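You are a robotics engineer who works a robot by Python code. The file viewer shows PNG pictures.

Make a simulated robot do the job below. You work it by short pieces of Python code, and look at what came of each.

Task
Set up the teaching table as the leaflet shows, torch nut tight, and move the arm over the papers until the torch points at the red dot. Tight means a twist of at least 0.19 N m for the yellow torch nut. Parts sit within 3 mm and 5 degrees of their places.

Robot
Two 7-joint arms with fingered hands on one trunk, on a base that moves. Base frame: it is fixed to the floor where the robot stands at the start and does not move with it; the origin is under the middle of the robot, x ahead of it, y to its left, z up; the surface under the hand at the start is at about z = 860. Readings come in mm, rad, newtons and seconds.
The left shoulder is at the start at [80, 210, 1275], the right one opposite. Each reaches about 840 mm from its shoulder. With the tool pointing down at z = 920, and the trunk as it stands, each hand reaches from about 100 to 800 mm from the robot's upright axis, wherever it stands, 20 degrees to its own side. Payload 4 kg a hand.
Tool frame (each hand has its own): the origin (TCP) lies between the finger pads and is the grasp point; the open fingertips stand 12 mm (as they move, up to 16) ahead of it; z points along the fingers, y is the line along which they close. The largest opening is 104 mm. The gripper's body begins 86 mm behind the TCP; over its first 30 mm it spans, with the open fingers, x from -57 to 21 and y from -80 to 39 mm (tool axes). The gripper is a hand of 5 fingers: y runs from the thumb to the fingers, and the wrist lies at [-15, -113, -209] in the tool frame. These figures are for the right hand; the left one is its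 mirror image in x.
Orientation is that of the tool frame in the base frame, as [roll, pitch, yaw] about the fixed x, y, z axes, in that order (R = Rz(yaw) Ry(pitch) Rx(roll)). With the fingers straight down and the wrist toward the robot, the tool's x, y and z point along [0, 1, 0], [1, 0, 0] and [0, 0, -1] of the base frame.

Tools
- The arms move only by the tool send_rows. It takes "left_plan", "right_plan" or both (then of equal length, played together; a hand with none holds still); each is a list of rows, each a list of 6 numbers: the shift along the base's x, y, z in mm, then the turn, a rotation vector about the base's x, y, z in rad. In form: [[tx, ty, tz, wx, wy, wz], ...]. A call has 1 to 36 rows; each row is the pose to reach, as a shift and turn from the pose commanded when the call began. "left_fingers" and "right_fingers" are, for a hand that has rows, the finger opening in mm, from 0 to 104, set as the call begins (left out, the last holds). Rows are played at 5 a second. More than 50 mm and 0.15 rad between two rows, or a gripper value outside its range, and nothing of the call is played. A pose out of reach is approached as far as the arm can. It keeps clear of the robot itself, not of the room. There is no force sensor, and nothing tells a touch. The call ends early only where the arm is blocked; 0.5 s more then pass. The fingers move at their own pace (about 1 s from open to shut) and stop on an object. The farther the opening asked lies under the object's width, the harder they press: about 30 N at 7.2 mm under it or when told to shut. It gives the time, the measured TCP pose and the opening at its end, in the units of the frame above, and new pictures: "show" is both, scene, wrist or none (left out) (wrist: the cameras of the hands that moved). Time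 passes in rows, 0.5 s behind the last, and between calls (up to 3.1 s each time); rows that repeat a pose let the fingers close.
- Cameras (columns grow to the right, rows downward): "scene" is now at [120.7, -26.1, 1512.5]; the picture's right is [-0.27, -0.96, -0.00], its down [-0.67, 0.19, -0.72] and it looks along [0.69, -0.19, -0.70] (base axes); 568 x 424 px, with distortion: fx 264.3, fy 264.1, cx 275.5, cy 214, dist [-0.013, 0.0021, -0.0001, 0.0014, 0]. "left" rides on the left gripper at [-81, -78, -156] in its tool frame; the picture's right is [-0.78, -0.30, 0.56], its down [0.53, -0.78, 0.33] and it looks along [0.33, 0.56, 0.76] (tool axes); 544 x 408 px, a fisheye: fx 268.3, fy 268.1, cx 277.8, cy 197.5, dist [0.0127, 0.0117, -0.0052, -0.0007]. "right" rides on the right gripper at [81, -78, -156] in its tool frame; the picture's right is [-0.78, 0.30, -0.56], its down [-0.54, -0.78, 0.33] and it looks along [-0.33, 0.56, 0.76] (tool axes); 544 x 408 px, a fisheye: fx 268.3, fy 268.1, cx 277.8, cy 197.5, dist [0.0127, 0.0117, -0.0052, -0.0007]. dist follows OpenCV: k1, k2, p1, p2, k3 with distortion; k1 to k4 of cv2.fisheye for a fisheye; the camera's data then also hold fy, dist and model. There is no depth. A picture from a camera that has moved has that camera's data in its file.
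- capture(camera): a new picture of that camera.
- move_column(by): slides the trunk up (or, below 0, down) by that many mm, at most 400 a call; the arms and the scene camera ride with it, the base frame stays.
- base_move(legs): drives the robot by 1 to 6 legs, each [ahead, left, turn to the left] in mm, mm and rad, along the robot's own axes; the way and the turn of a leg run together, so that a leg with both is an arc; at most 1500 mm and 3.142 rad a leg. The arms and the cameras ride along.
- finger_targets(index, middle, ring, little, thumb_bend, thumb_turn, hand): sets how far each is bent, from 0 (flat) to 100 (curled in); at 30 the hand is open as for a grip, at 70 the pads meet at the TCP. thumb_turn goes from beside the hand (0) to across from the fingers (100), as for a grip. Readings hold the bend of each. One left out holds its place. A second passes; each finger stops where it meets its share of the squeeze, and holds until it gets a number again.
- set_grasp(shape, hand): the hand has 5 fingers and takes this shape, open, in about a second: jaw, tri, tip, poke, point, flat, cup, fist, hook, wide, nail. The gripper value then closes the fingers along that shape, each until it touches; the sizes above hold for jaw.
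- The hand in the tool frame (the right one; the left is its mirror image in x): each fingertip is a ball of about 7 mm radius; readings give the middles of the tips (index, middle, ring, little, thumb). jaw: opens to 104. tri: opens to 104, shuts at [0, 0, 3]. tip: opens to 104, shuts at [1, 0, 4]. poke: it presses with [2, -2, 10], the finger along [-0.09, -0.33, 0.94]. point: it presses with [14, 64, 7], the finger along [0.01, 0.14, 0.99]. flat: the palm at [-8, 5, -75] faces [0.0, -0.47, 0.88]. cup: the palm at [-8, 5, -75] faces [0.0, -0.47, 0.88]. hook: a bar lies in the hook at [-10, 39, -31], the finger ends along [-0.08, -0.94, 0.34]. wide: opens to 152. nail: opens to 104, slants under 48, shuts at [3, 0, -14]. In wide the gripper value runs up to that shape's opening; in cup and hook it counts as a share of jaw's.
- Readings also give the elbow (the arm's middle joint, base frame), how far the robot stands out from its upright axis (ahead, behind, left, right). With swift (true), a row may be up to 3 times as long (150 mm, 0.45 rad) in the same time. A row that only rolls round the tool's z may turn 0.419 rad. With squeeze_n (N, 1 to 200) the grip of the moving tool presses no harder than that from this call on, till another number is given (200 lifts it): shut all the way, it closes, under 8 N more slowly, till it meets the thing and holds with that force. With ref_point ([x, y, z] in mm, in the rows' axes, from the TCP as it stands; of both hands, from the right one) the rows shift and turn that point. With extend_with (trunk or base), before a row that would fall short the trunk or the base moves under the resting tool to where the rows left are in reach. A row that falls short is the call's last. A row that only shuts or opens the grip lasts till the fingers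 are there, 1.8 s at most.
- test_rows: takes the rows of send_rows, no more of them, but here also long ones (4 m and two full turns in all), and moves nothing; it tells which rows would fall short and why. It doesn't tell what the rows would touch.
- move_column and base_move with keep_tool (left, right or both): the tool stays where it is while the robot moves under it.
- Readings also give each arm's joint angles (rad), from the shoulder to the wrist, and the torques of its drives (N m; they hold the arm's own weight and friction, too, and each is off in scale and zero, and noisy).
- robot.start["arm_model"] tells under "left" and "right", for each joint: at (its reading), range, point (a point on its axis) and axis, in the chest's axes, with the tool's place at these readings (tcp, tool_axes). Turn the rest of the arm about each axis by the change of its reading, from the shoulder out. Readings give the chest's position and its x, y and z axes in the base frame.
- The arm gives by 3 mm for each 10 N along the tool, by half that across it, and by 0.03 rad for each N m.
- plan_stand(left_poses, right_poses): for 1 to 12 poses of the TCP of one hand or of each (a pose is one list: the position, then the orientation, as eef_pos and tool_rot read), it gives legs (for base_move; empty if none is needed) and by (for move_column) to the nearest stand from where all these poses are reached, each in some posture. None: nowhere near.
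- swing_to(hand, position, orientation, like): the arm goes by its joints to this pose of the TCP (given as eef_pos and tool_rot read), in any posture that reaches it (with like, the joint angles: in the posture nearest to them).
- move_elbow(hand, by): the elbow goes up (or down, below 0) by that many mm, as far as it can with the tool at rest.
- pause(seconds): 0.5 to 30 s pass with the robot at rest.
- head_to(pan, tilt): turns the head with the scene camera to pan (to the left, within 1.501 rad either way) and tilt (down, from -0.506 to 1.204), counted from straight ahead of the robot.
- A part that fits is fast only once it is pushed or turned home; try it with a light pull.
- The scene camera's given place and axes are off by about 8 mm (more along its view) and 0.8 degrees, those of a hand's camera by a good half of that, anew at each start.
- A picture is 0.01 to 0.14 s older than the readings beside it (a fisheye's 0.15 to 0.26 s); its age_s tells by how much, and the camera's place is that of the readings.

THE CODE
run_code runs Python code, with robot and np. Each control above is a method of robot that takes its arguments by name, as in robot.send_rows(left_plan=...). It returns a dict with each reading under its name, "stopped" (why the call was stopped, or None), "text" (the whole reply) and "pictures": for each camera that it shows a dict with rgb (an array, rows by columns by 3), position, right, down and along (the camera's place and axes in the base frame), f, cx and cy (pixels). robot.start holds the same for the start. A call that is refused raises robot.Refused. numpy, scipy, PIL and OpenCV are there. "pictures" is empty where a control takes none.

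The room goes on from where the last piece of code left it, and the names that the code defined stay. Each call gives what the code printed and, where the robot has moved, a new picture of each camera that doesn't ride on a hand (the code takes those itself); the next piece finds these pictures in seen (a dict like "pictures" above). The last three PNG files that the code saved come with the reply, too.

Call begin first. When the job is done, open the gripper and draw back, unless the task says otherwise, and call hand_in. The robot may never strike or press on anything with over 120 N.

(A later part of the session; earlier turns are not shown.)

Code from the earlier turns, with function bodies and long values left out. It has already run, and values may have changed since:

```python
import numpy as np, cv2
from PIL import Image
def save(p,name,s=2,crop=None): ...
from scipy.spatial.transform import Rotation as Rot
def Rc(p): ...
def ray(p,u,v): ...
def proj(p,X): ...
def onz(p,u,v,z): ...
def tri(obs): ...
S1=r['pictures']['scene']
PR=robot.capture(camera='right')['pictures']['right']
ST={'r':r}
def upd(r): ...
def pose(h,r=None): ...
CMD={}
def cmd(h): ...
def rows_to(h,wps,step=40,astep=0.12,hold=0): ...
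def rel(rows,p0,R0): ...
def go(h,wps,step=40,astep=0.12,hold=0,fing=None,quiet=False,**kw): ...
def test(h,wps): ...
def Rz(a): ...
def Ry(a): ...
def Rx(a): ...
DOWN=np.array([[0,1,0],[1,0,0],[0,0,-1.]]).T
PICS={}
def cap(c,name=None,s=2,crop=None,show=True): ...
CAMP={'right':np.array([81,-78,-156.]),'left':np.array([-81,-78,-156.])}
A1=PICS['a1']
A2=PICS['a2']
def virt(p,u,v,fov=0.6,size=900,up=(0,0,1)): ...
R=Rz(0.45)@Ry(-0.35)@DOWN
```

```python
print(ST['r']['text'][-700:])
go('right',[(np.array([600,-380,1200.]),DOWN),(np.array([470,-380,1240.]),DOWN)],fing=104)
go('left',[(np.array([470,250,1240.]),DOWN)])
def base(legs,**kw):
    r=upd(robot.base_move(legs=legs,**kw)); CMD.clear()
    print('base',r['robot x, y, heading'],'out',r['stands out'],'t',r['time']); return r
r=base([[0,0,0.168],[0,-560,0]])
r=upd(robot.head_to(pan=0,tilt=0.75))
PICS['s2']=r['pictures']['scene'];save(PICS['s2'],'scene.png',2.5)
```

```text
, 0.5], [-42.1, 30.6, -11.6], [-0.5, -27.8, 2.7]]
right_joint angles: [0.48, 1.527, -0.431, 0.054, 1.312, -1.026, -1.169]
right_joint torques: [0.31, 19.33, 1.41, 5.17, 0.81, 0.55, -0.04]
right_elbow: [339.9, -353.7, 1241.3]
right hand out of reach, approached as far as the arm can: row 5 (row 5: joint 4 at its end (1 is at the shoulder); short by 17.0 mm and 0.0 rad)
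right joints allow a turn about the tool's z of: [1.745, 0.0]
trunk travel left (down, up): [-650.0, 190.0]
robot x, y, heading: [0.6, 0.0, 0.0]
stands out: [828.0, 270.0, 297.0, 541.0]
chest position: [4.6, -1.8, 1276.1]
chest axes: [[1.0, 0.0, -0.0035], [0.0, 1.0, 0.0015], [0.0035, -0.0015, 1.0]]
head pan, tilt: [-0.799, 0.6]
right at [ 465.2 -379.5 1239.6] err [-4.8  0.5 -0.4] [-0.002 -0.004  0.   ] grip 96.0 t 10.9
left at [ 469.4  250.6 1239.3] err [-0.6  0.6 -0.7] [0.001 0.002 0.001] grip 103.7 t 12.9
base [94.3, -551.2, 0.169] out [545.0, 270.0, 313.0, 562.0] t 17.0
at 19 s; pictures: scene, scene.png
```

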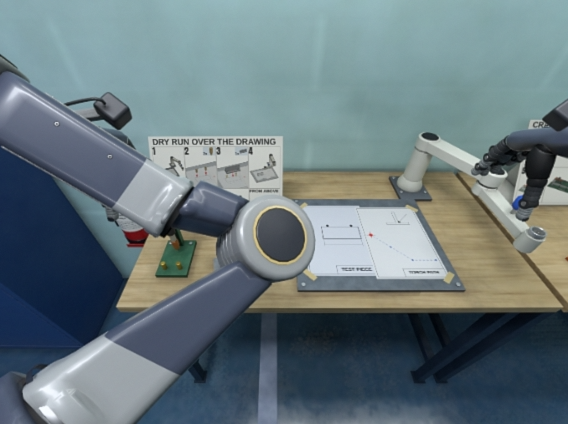

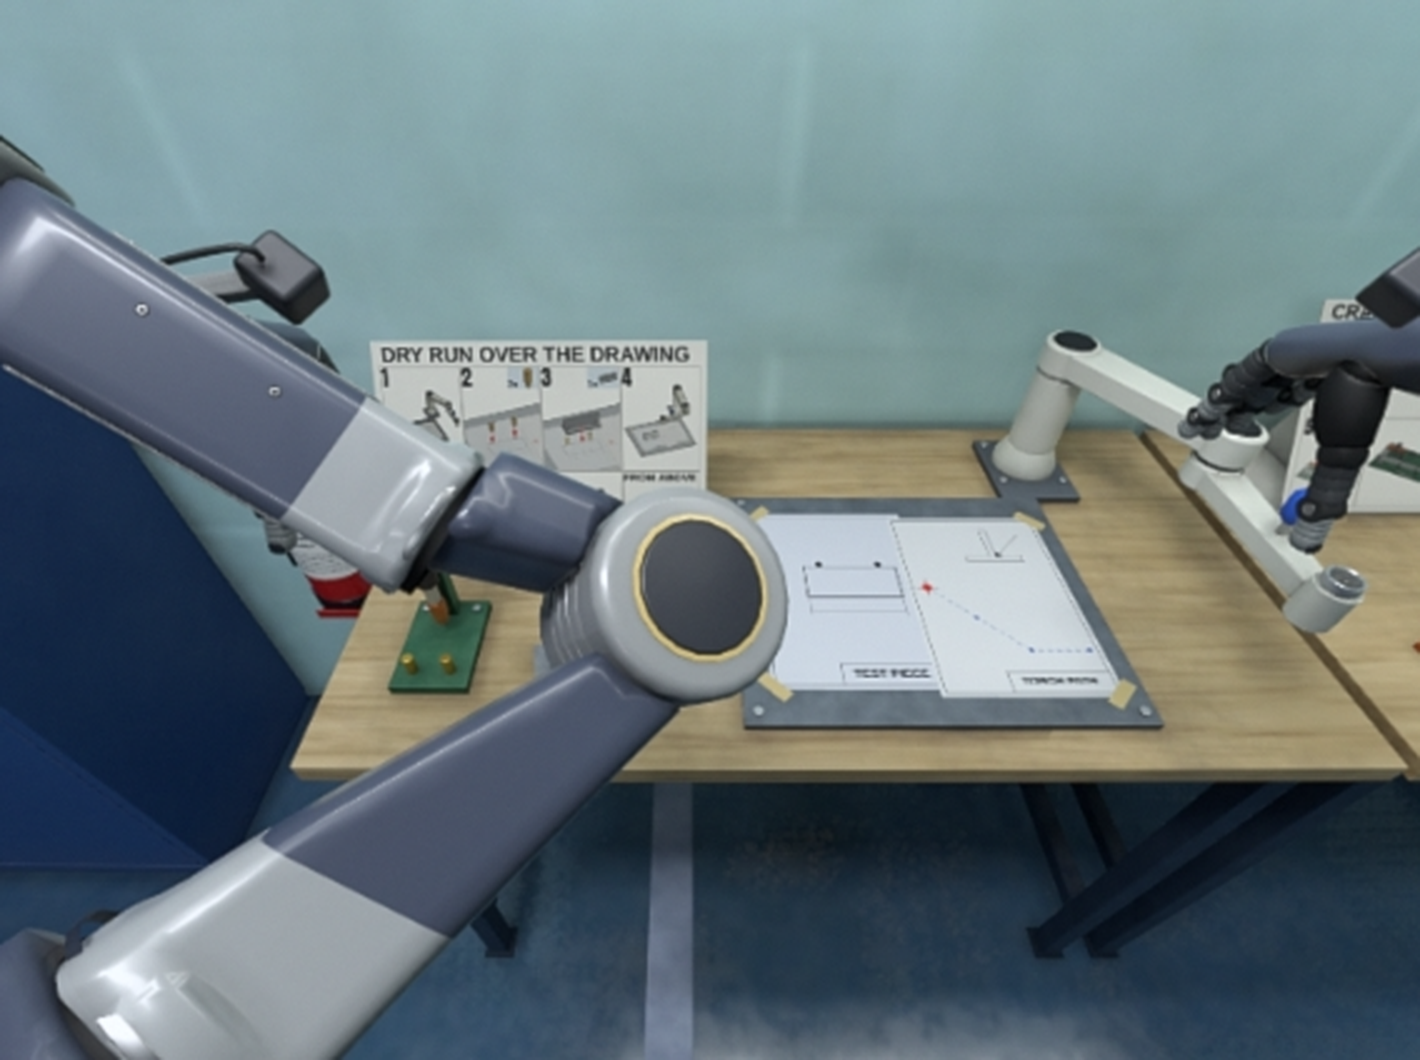

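```python
TH=0.169
RT=Rz(TH)
def rob():
    x,y,a=ST['r']['robot x, y, heading'];return np.array([x,y,0.]),Rz(a)
def swing(h,p,R,like=None):
    kw={} if like is None else dict(like=list(like))
    r=upd(robot.swing_to(hand=h,position=list(map(float,p)),orientation=list(map(float,Rot.from_matrix(R).as_euler('xyz'))),**kw))
    CMD[h]=(np.array(p,float),R); print(h,r[h+'_eef_pos'],r[h+'_joint angles'],r[h+'_elbow'],'t',r['time']); return r
print(ST['r']['right_joint angles'],ST['r']['left_joint angles'])
o,Rr=rob()
swing('left',o+Rr@[420,380,1230],Rr@DOWN,like=[0.95,1.38,-0.58,1.7,1.0,-1.95,0.33])
r=upd(robot.head_to(pan=0.3,tilt=0.75))
PICS['s3']=r['pictures']['scene'];save(PICS['s3'],'scene.png',2.5)
cap('right','b1',2);cap('left','b2',2);
```

```text
[1.201, 1.438, -0.738, 1.695, 1.262, -1.794, 0.274] [-0.641, 1.637, 0.925, 1.861, -1.192, -1.902, -1.023]
left [445.5, -105.6, 1230.1] [1.55, 1.616, -0.995, 1.854, 1.576, -1.496, 0.325] [74.2, -38.4, 1290.9] t 26.0
at 29 s; pictures: scene, scene.png, b1.png, b2.png
```

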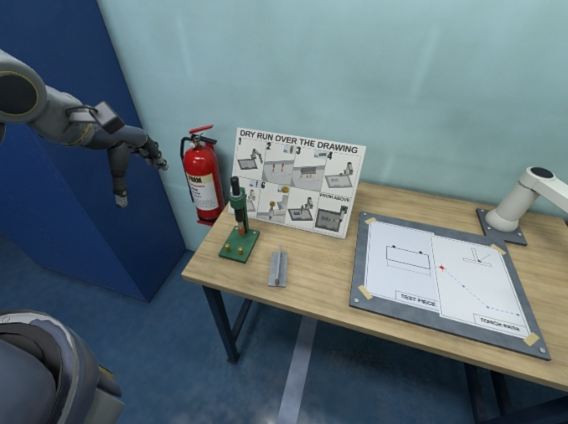

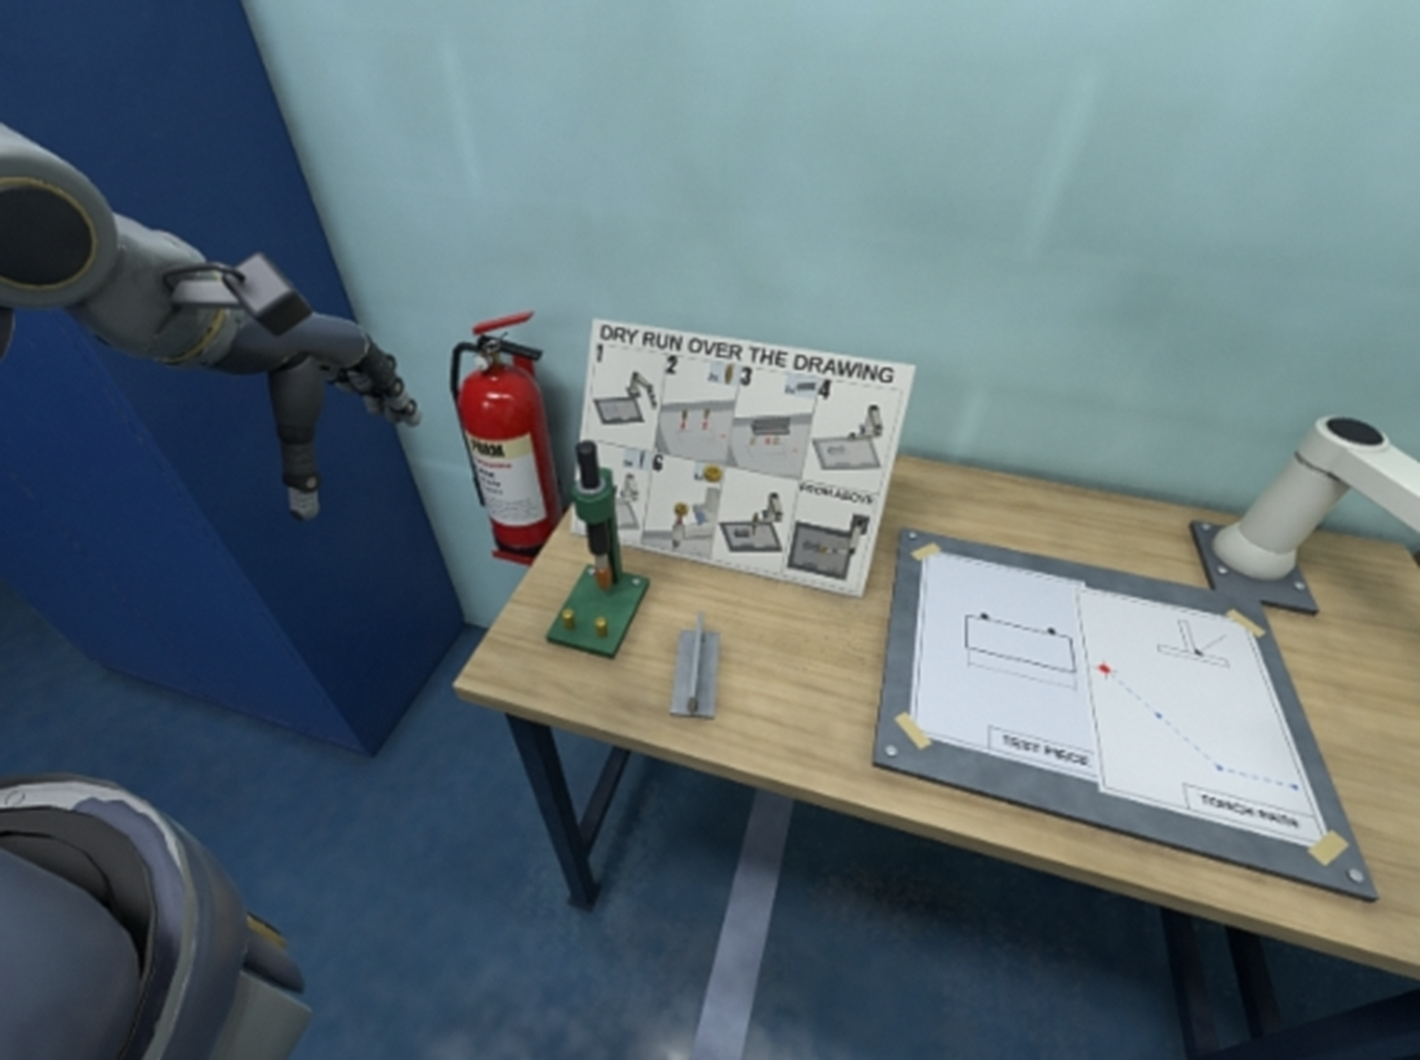

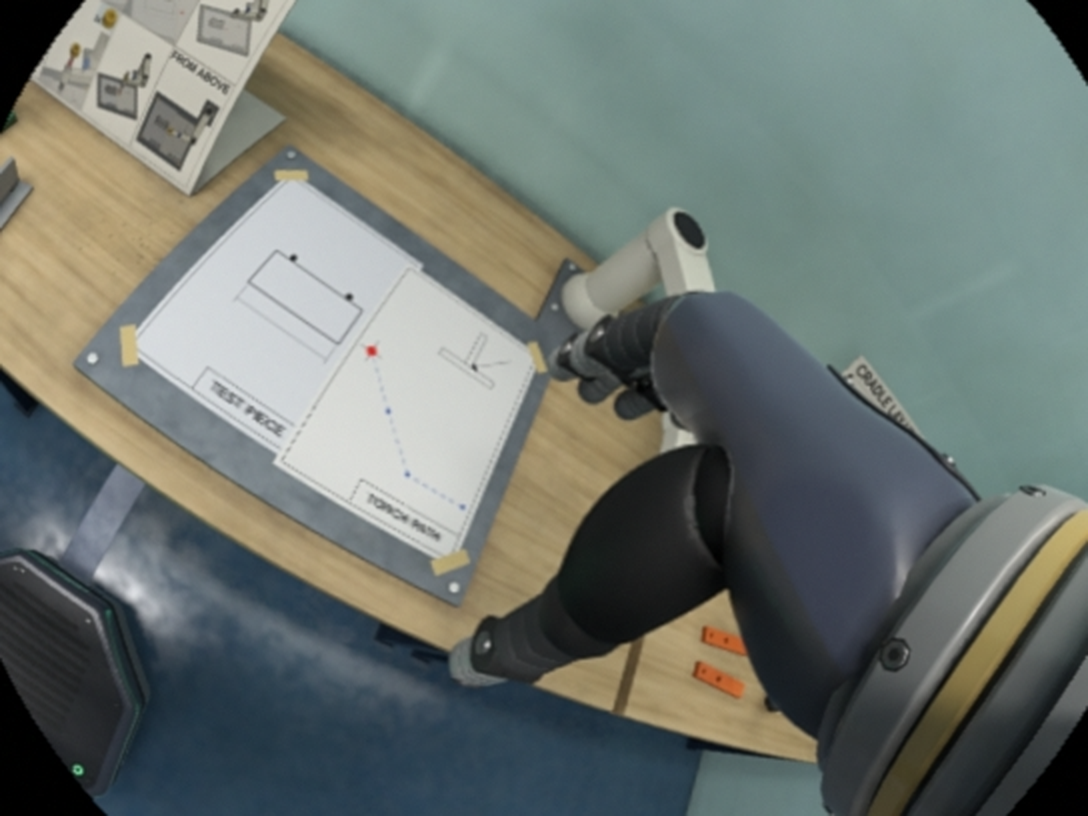

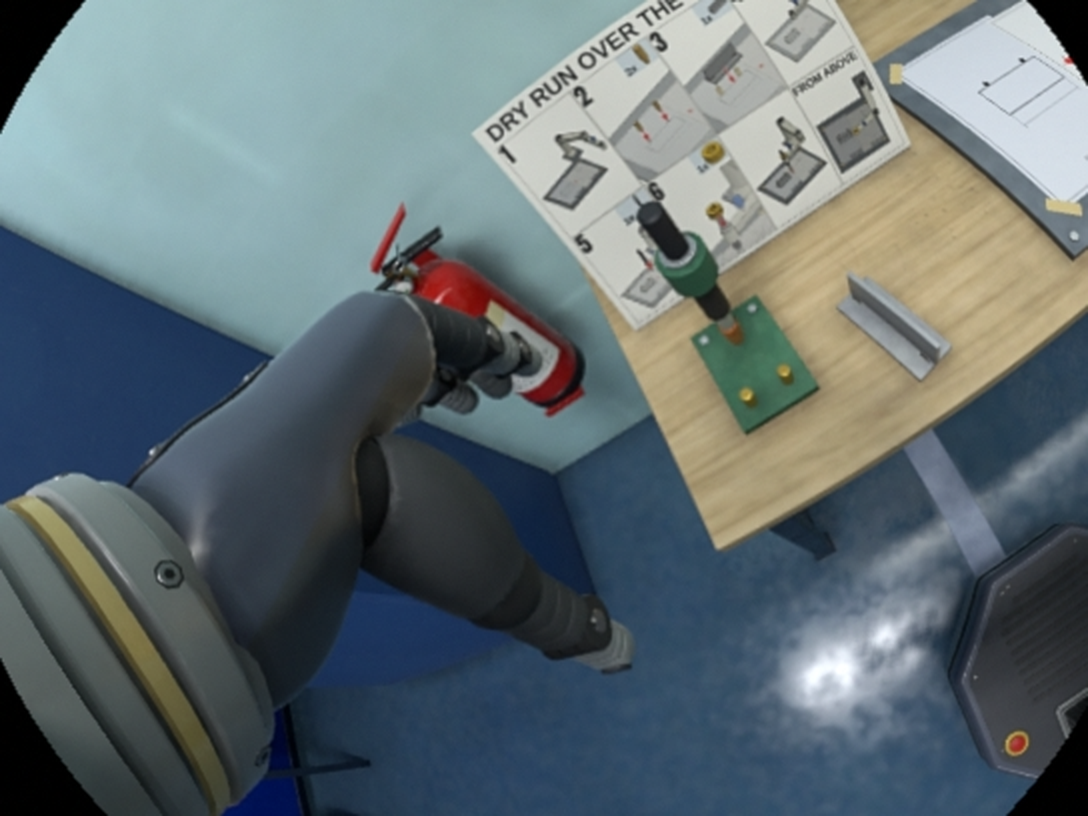

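```python
r=upd(robot.head_to(pan=-0.7,tilt=0.65))
R=Rz(TH+0.9)@Ry(-0.2)@DOWN
test('right',(np.array([880,-620,1130.]),R))
go('right',[(np.array([750,-750,1200.]),Rz(TH+0.5)@DOWN),(np.array([880,-620,1130.]),R)])
robot.pause(seconds=0.5)
cap('right','b3',2);
p=cap('scene','s4',2.5)
```

```text
right hand would fall short: row 1 (row 1: joint 4 at its end (1 is at the shoulder); short by 11.0 mm and 0.017 rad; no clear posture reaches the last pose from here; it does with the base 100.0 mm ahead and 0.0 to the left; it does with the tool turned by [0.157, -0.489, -0.07] rad about the base axes; with extend_with the robot looks for a place from which the rows are in reach)
right fingertips at the last pose, as now bent (base frame): [[901.0, -569.0, 1138.0], [917.0, -576.0, 1137.0], [931.0, -585.0, 1141.0], [942.0, -597.0, 1159.0], [851.0, -673.0, 1116.0]]
right at [ 871.9 -625.5 1134.6] err [-8.1 -5.5  4.6] [-0.004  0.007 -0.023] grip 96.0 t 34.9
at 36 s; pictures: scene, b3.png, s4.png
```

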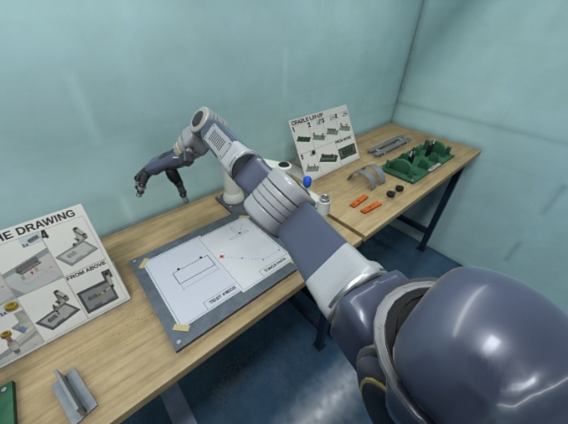

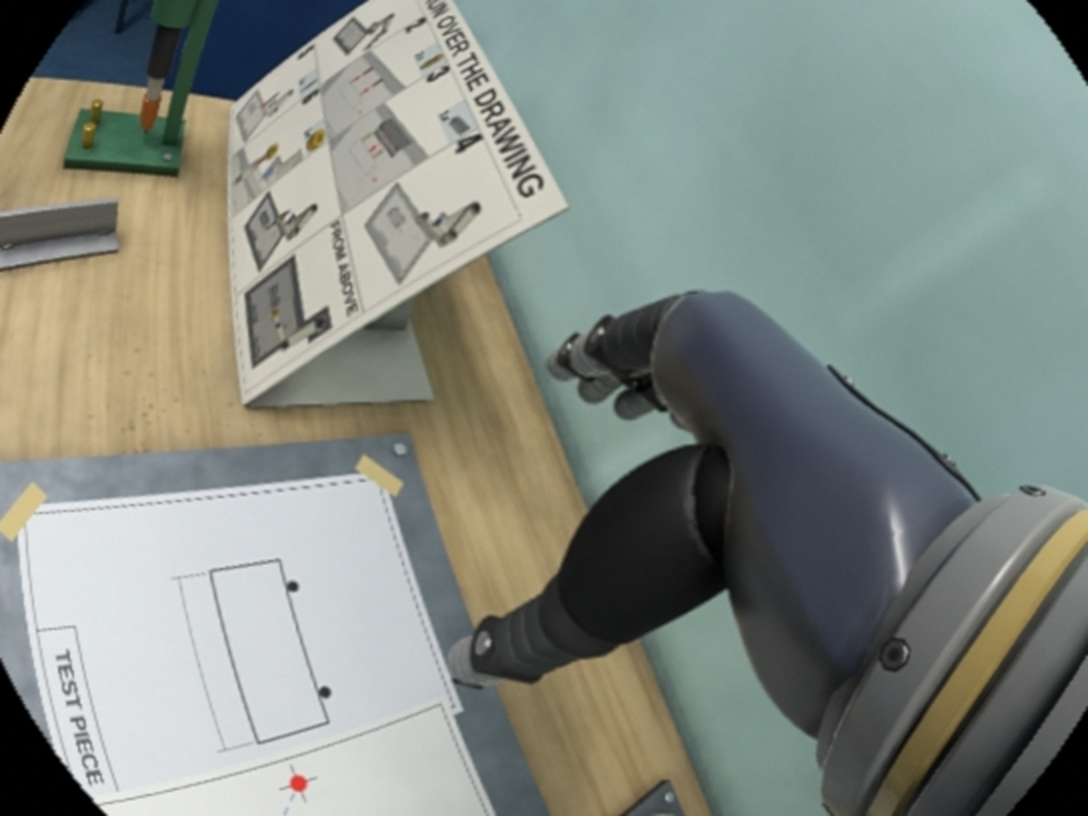

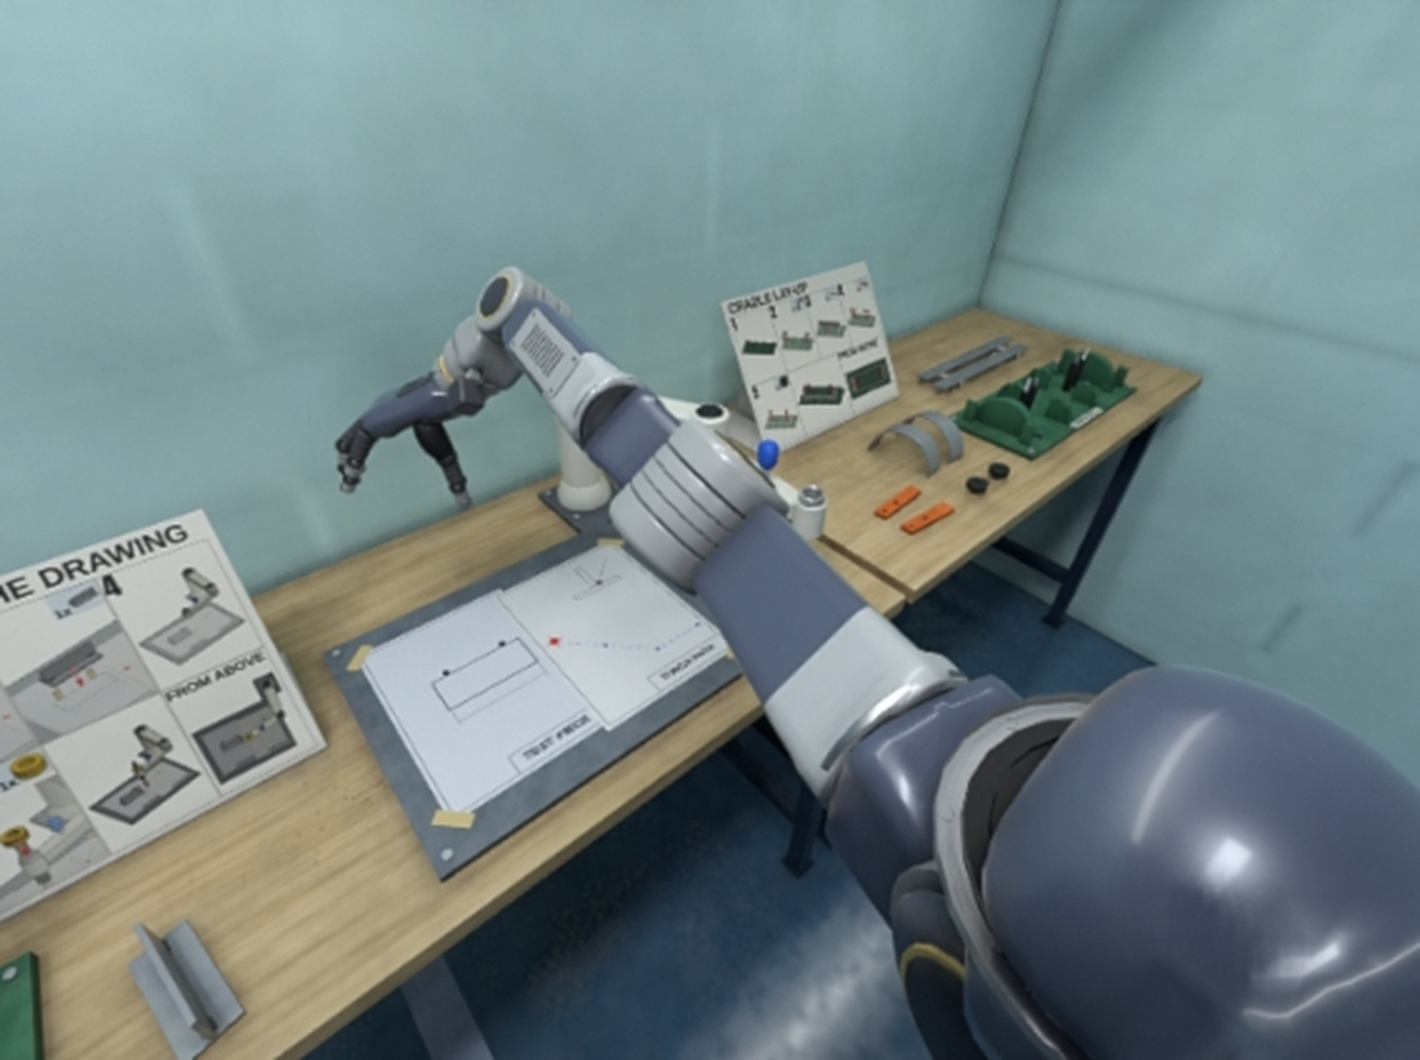

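```python
CMD.pop('right',None)
o,Rr=rob()
go('right',[(np.array([750,-750,1200.]),Rz(TH+0.5)@DOWN),(o+Rr@[420,-380,1230],Rr@DOWN)])
r=upd(robot.head_to(pan=1.5,tilt=0.5));cap('scene','s5',2)
r=upd(robot.head_to(pan=-1.5,tilt=0.5));cap('scene','s6',2)
Image.fromarray(PICS['b2']['rgb'][300:,:300]).resize((1200,432),Image.LANCZOS).save('c.png')
```

```text
right at [ 572.6 -857.8 1229.5] err [ 0.469 -3.156 -0.5  ] [-0.007  0.001 -0.003] grip 96.0 t 41.6
at 48 s; pictures: scene, s5.png, s6.png, c.png
```

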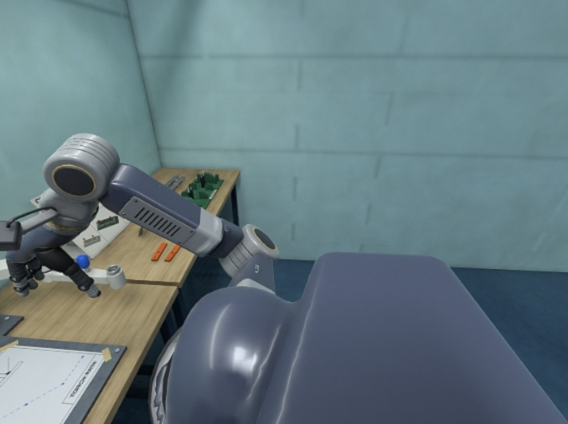

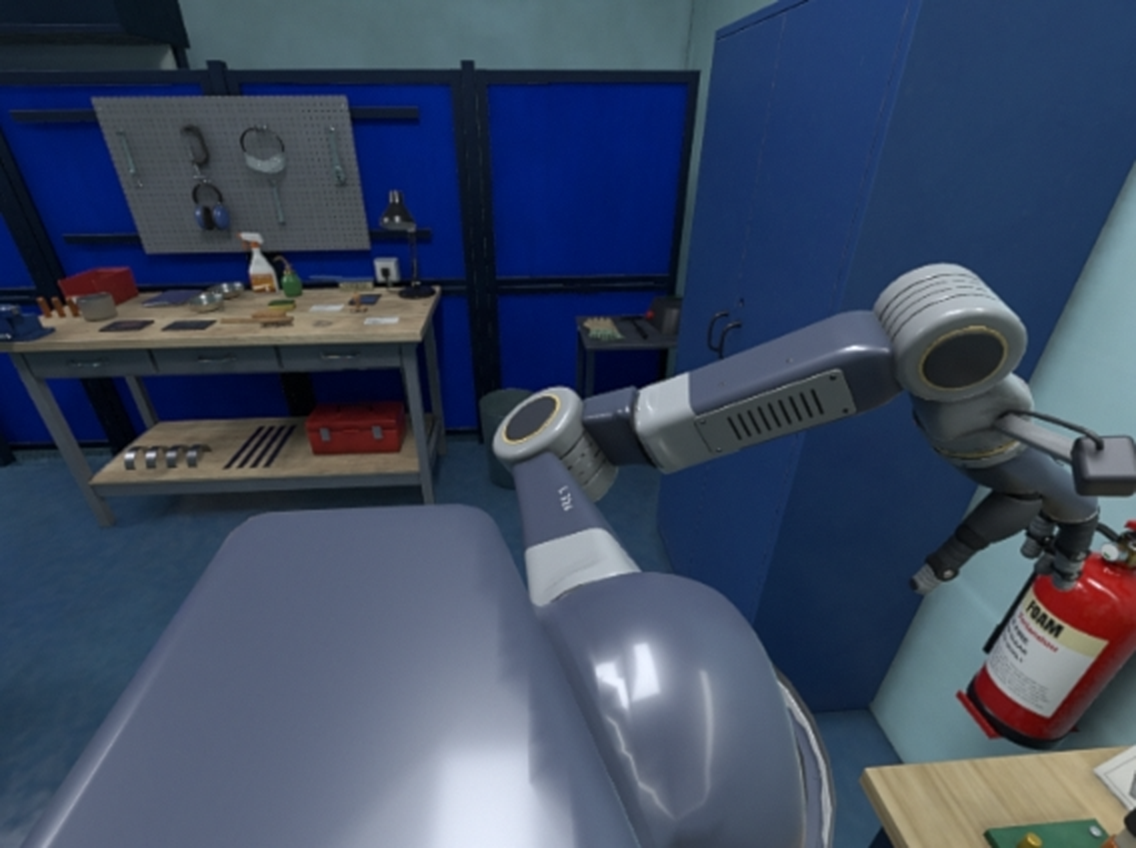

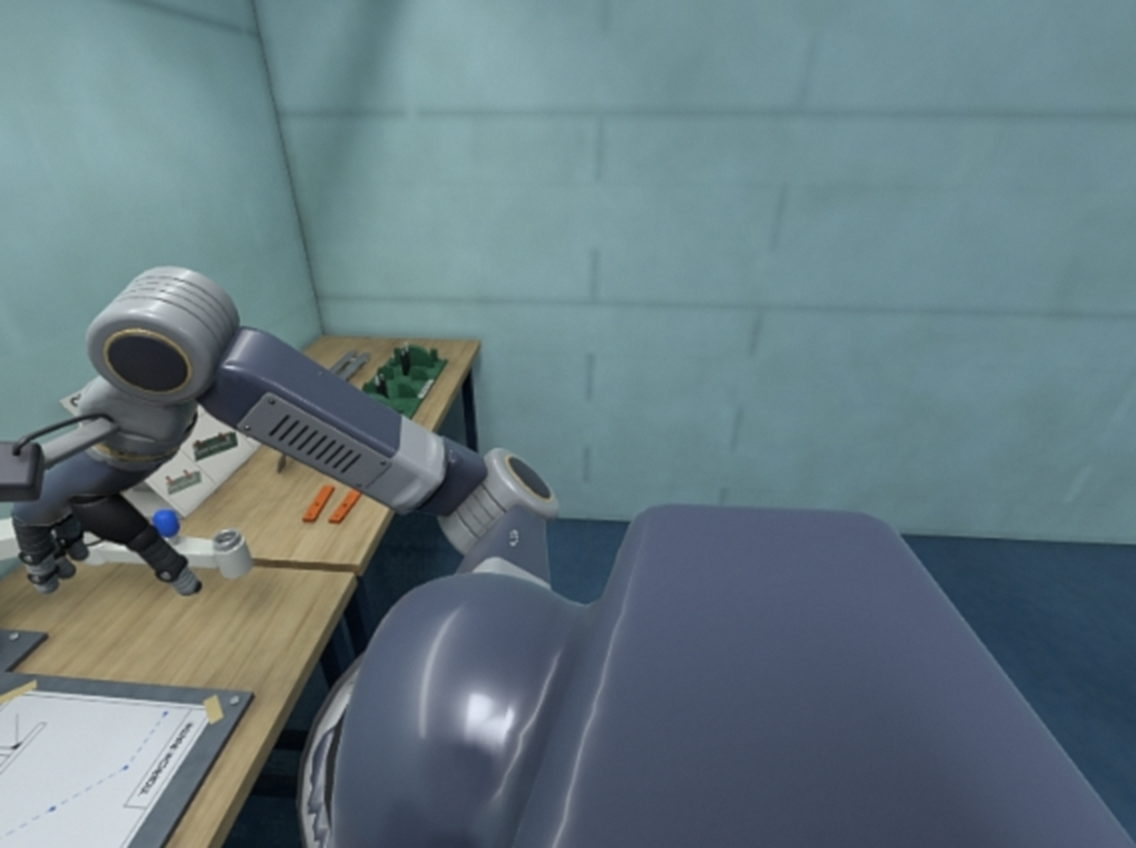

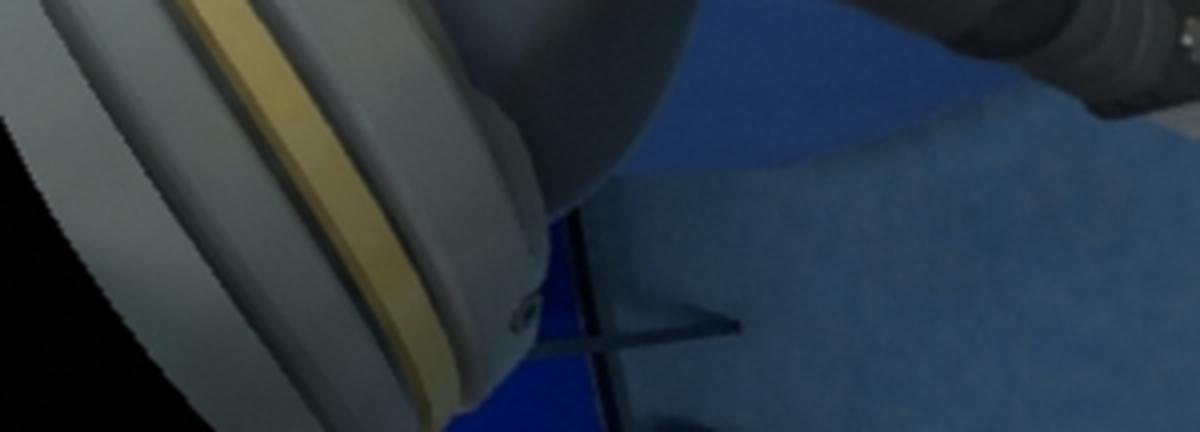

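```python
O=np.array([94.3,-551.2,0])
def W(u,v,z): return O+RT@np.array([u,v,z],float)
def T(X): return (np.asarray(X)-O)@RT
b3=PICS['b3'];s2=PICS['s2'];s3=PICS['s3'];b1=PICS['b1'];b2=PICS['b2'];s4=PICS['s4']
for n,uv in dict(back=(590,520),back2=(490,265),foot=(432,400),BR=(245,405),plate=(410,434),h1=(293,586),h2=(325,692),red=(298,783)).items(): print(n,T(onz(b3,uv[0]/2,uv[1]/2,860)))
for n,uv in dict(back=(900,430),h1=(818,564),h2=(877,564),red=(927,588),p1=(744,724),p2=(1162,724),e1=(292,768),e2=(1405,769),col=(1025,462)).items(): print('s2',n,T(onz(s2,uv[0]/2.5,uv[1]/2.5,860)))
for n,o in dict(coltop=[(s2,1075/2.5,341/2.5),(b1,689/2,229/2),(s3,1354/2.5,431/2.5)],sock=[(s2,1344/2.5,578/2.5),(s4,812/2.5,492/2.5),(S1,0,0)][:2],red=[(b3,149,391.5),(b1,372/2,351/2),(A2,924/2.5,927/2.5)]).items():
    X,e=tri(o);print(n,T(X),e)
save(PICS['s5'],'c.png',5,(0,80,350,250))
```

```text
back [1048.935 -182.884  860.   ]
back2 [1049.764  167.616  860.   ]
foot [902.371 -26.525 860.   ]
BR [716.772 -22.522 860.   ]
plate [866.939 -60.874 860.   ]
h1 [ 725.723 -176.025  860.   ]
h2 [ 725.338 -258.653  860.   ]
red [ 682.114 -316.343  860.   ]
s2 back [1094.841 -372.441  860.   ]
s2 h1 [ 766.893 -181.835  860.   ]
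s2 h2 [ 766.766 -263.873  860.   ]
s2 red [ 721.679 -321.631  860.   ]
s2 p1 [517.407 -63.696 860.   ]
s2 p2 [ 516.004 -531.177  860.   ]
s2 e1 [463.754 421.027 860.   ]
s2 e2 [ 460.95  -762.735  860.   ]
s2 col [1001.726 -557.481  860.   ]
coltop [ 933.219 -512.551 1101.44 ] [array([-0.7,  2.4]), array([ 2.9, -4.7]), array([1.1, 2.2])]
sock [ 678.979 -811.173  924.485] [array([ 0. , -0.1]), array([0. , 0.1])]
red [ 682.551 -308.186  870.196] [array([-0.3, -4.4]), array([1.9, 0.8]), array([0.8, 1.6])]
at 48 s; pictures: c.png
```

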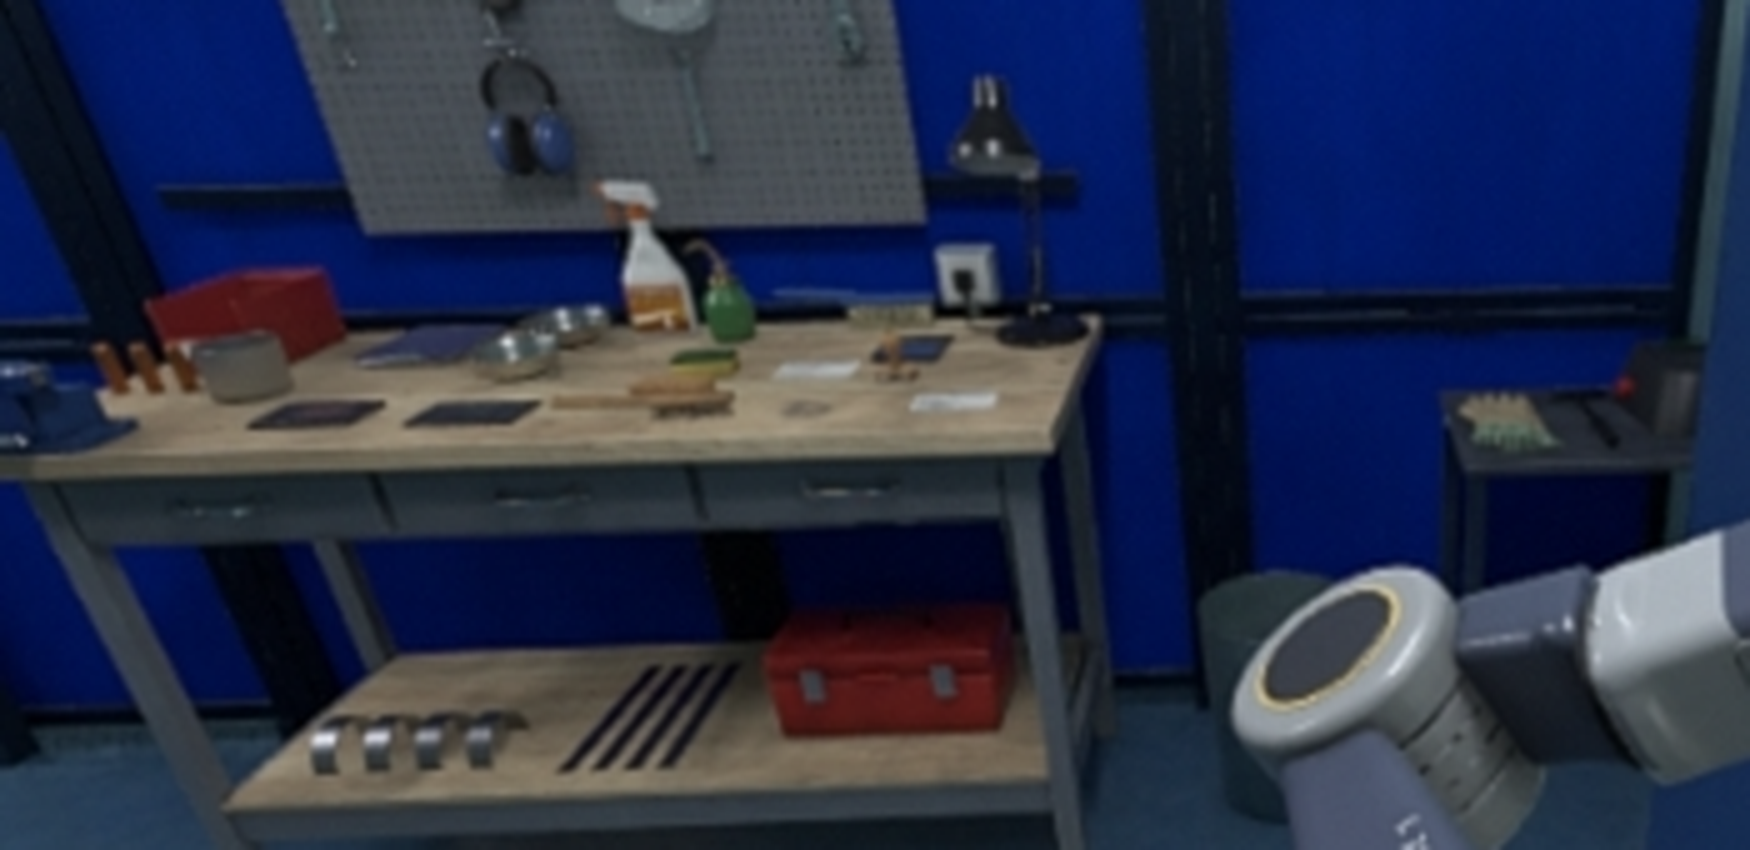

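```python
r=upd(robot.head_to(pan=0,tilt=0.75))
r=base([[110,0,0]])
R=Rz(TH+0.8)@Ry(-0.3)@DOWN
tp=W(965,-190,1000)
print('cam',T(tp+R@CAMP['right']))
t=test('right',(tp,R))
```

```text
base [199.4, -535.3, 0.17] out [497.0, 270.0, 570.0, 568.0] t 53.5
cam [ 822.859 -220.092 1125.982]
right hand would fall short: row 1 (row 1: joint 4 at its end (1 is at the shoulder); short by 94.0 mm and 0.14 rad; no clear posture reaches the last pose from here; it does with the base 200.0 mm ahead and 0.0 to the left; with extend_with the robot looks for a place from which the rows are in reach)
right fingertips at the last pose, as now bent (base frame): [[1105.0, -525.0, 1013.0], [1120.0, -533.0, 1012.0], [1133.0, -544.0, 1016.0], [1141.0, -559.0, 1034.0], [1046.0, -622.0, 980.0]]
at 54 s; pictures: scene
```

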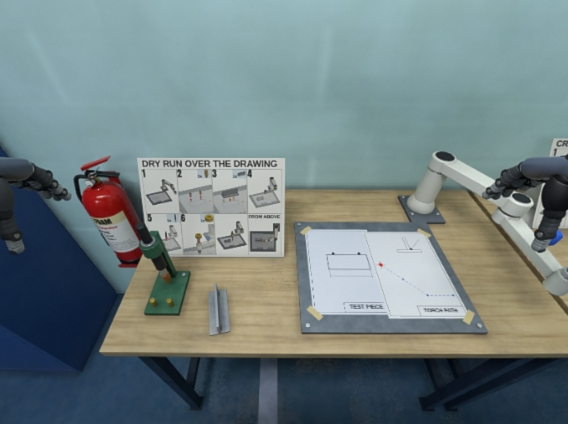

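```python
def reach(h,p,R):
    p0,R0=cmd(h)
    t=robot.test_rows(**{h+'_plan':rel([(np.array(p,float),R)],p0,R0)})
    return t['text'].split('\n')[0][:260]
for yaw,tl,tp in [(0.4,-0.3,(950,-230,1050)),(0.4,-0.5,(970,-230,1100)),(0.6,-0.4,(950,-170,1100)),(0.3,0,(880,-230,1000)),(0.3,0,(900,-230,1050)),(0.2,0.2,(860,-230,1000))]:
    R=Rz(TH+yaw)@Ry(tl)@DOWN
    print(yaw,tl,tp,'cam',T(W(*tp)+R@CAMP['right']),reach('right',W(*tp),R))
```

```text
0.4 -0.3 (950, -230, 1050) cam [ 807.361 -202.365 1175.982] right hand would fall short: row 1 (row 1: joint 4 at its end (1 is at the shoulder); short by 26.0 mm and 0.017 rad; no clear posture reaches the last pose from here; it does with the base 100.0 mm ahead and 0.0 to the left; with extend_with the robot looks f
0.4 -0.5 (970, -230, 1100) cam [ 806.523 -211.175 1199.508] right hand would fall short: row 1 (row 1: joint 4 at its end (1 is at the shoulder); short by 19.0 mm and 0.017 rad; no clear posture reaches the last pose from here; it does with the base 100.0 mm ahead and 0.0 to the left; with extend_with the robot looks f
0.6 -0.4 (950, -170, 1100) cam [ 794.831 -178.015 1213.311] right hand would fall short: row 1 (row 1: joint 4 at its end (1 is at the shoulder); short by 25.0 mm and 0.035 rad; no clear posture reaches the last pose from here; it does with the base 100.0 mm ahead and 0.0 to the left; with extend_with the robot looks f
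0.3 0 (880, -230, 1000) cam [ 781.547 -175.668 1156.   ] every row is in reach
0.3 0 (900, -230, 1050) cam [ 801.547 -175.668 1206.   ] right hand would fall short: row 1 (row 1: joint 4 at its end (1 is at the shoulder); short by 13.0 mm and 0.017 rad; no clear posture reaches the last pose from here; it does with the base 100.0 mm ahead and 0.0 to the left; it does with the tool turned by [0
0.2 0.2 (860, -230, 1000) cam [ 799.361 -159.645 1168.387] right hand would fall short: row 1 (row 1: joint 4 at its end (1 is at the shoulder); short by 12.0 mm and 0.017 rad; no clear posture reaches the last pose from here; it does with the base 100.0 mm ahead and 0.0 to the left; it does with the tool turned by [0
at 56 s; pictures: scene
```

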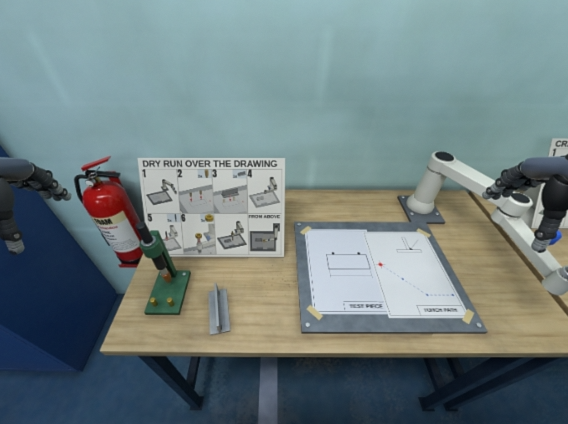

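```python
r=base([[70,0,0]])
R=Rz(TH+0.6)@Ry(-0.2)@DOWN
tp=W(940,-200,970)
print('cam',T(tp+R@CAMP['right']),reach('right',tp,R))
```

```text
base [275.0, -521.3, 0.176] out [498.0, 270.0, 569.0, 568.0] t 59.3
cam [ 805.592 -193.812 1107.394] every row is in reach
at 59 s; pictures: scene
```

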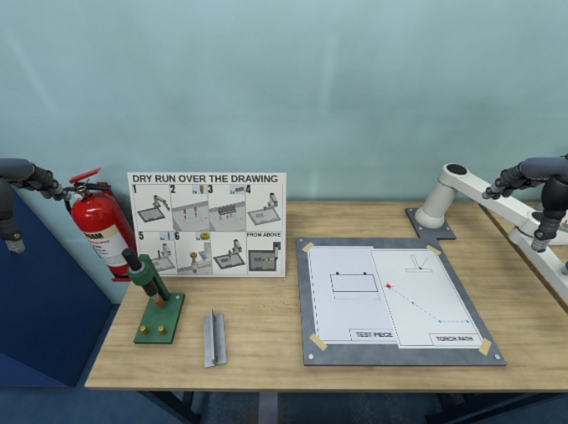

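```python
R=Rz(TH+0.6)@Ry(0.0)@DOWN
tp=W(925,-200,1000)
print('cam',T(tp+R@CAMP['right']),reach('right',tp,R))
go('right',[(W(720,-280,1200),Rz(TH+0.3)@DOWN),(W(880,-200,1080),R),(tp,R)])
robot.pause(seconds=0.5)
cap('right','b4',2.5);
```

```text
cam [ 814.888 -177.19  1156.   ] every row is in reach
right at [1037.9 -593.5 1001.6] err [-1.861 -0.731  1.6  ] [0.    0.003 0.001] grip 96.0 t 64.4
at 65 s; pictures: scene, b4.png
```

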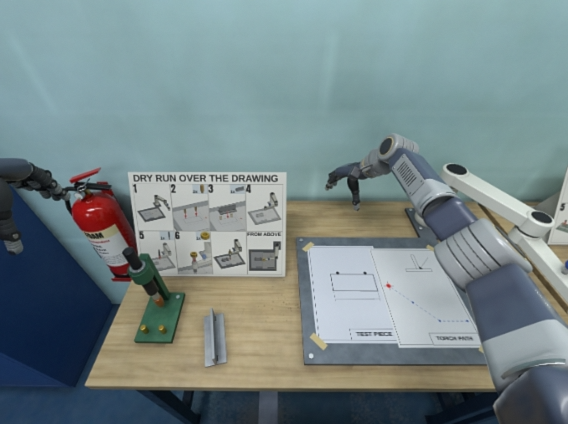

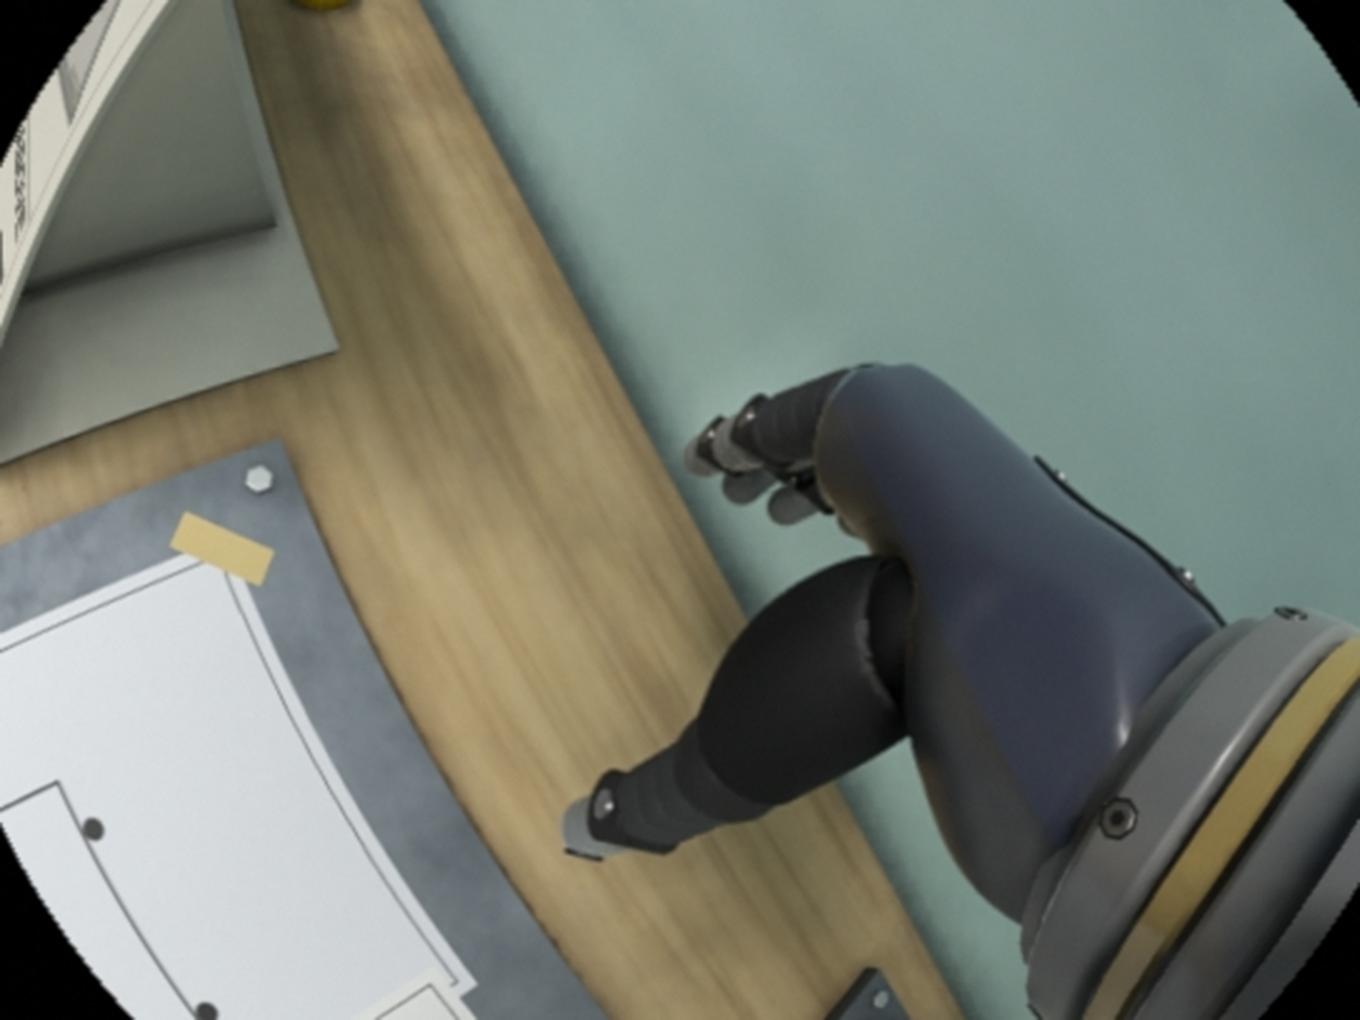

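```python
b4=PICS['b4'];print(T(onz(b4,325/2.5,3/2.5,860)))
R=Rz(TH+1.0)@Ry(-0.3)@DOWN
tp=W(945,-130,1020)
print('cam',T(tp+R@CAMP['right']),reach('right',tp,R))
go('right',[(tp,R)])
robot.pause(seconds=0.5)
cap('right','b5',2.5);
```

```text
[978.278 274.763 860.   ]
cam [ 811.671 -187.732 1145.982] right hand would fall short: row 1 (row 1: joint 4 at its end (1 is at the shoulder); short by 25.0 mm and 0.157 rad; no clear posture reaches the last pose from here; it does with the base 100.0 mm ahead and 0.0 to the left; it does with the tool turned by [0
FELL SHORT time: 68.2
left_eef_pos: [618.2, -73.1, 1230.1]
left_tool_rot: [-3.14, 0.0, 1.741]
left_grip_width: 103.7
left_shape: jaw
left_bend: [30.0, 30.0, 30.0, 30.0, 30.0, 97.0]
left_fingertips: [[-6.1, 57.6, 3.2], [10.7, 59.2, 3.8], [27.6, 59.6, 0.5], [42.9, 57.6, -18.6], [1.0, -58.8, 2.5]]
left_joint angles: [1.553, 1.621, -0.988, 1.852, 1.581, -1.499, 0.323]
left_joint torques: [0.66, 10.13, 4.28, -1.73, -0.12, 0.85, -0.14]
left_elbow: [248.9, -5.9, 1288.6]
right_eef_pos: [1041.9, -542.1, 1014.9]
right_tool_rot: [2.926, -0.009, 2.62]
right_grip_width: 96.0
right_shape: jaw
right_bend: [31.0, 30.0, 
right at [1041.9 -542.1 1014.9] err [ -5.803 -21.698  -5.1  ] [-0.072  0.046 -0.119] grip 96.0 t 68.2
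at 69 s; pictures: scene, b5.png
```

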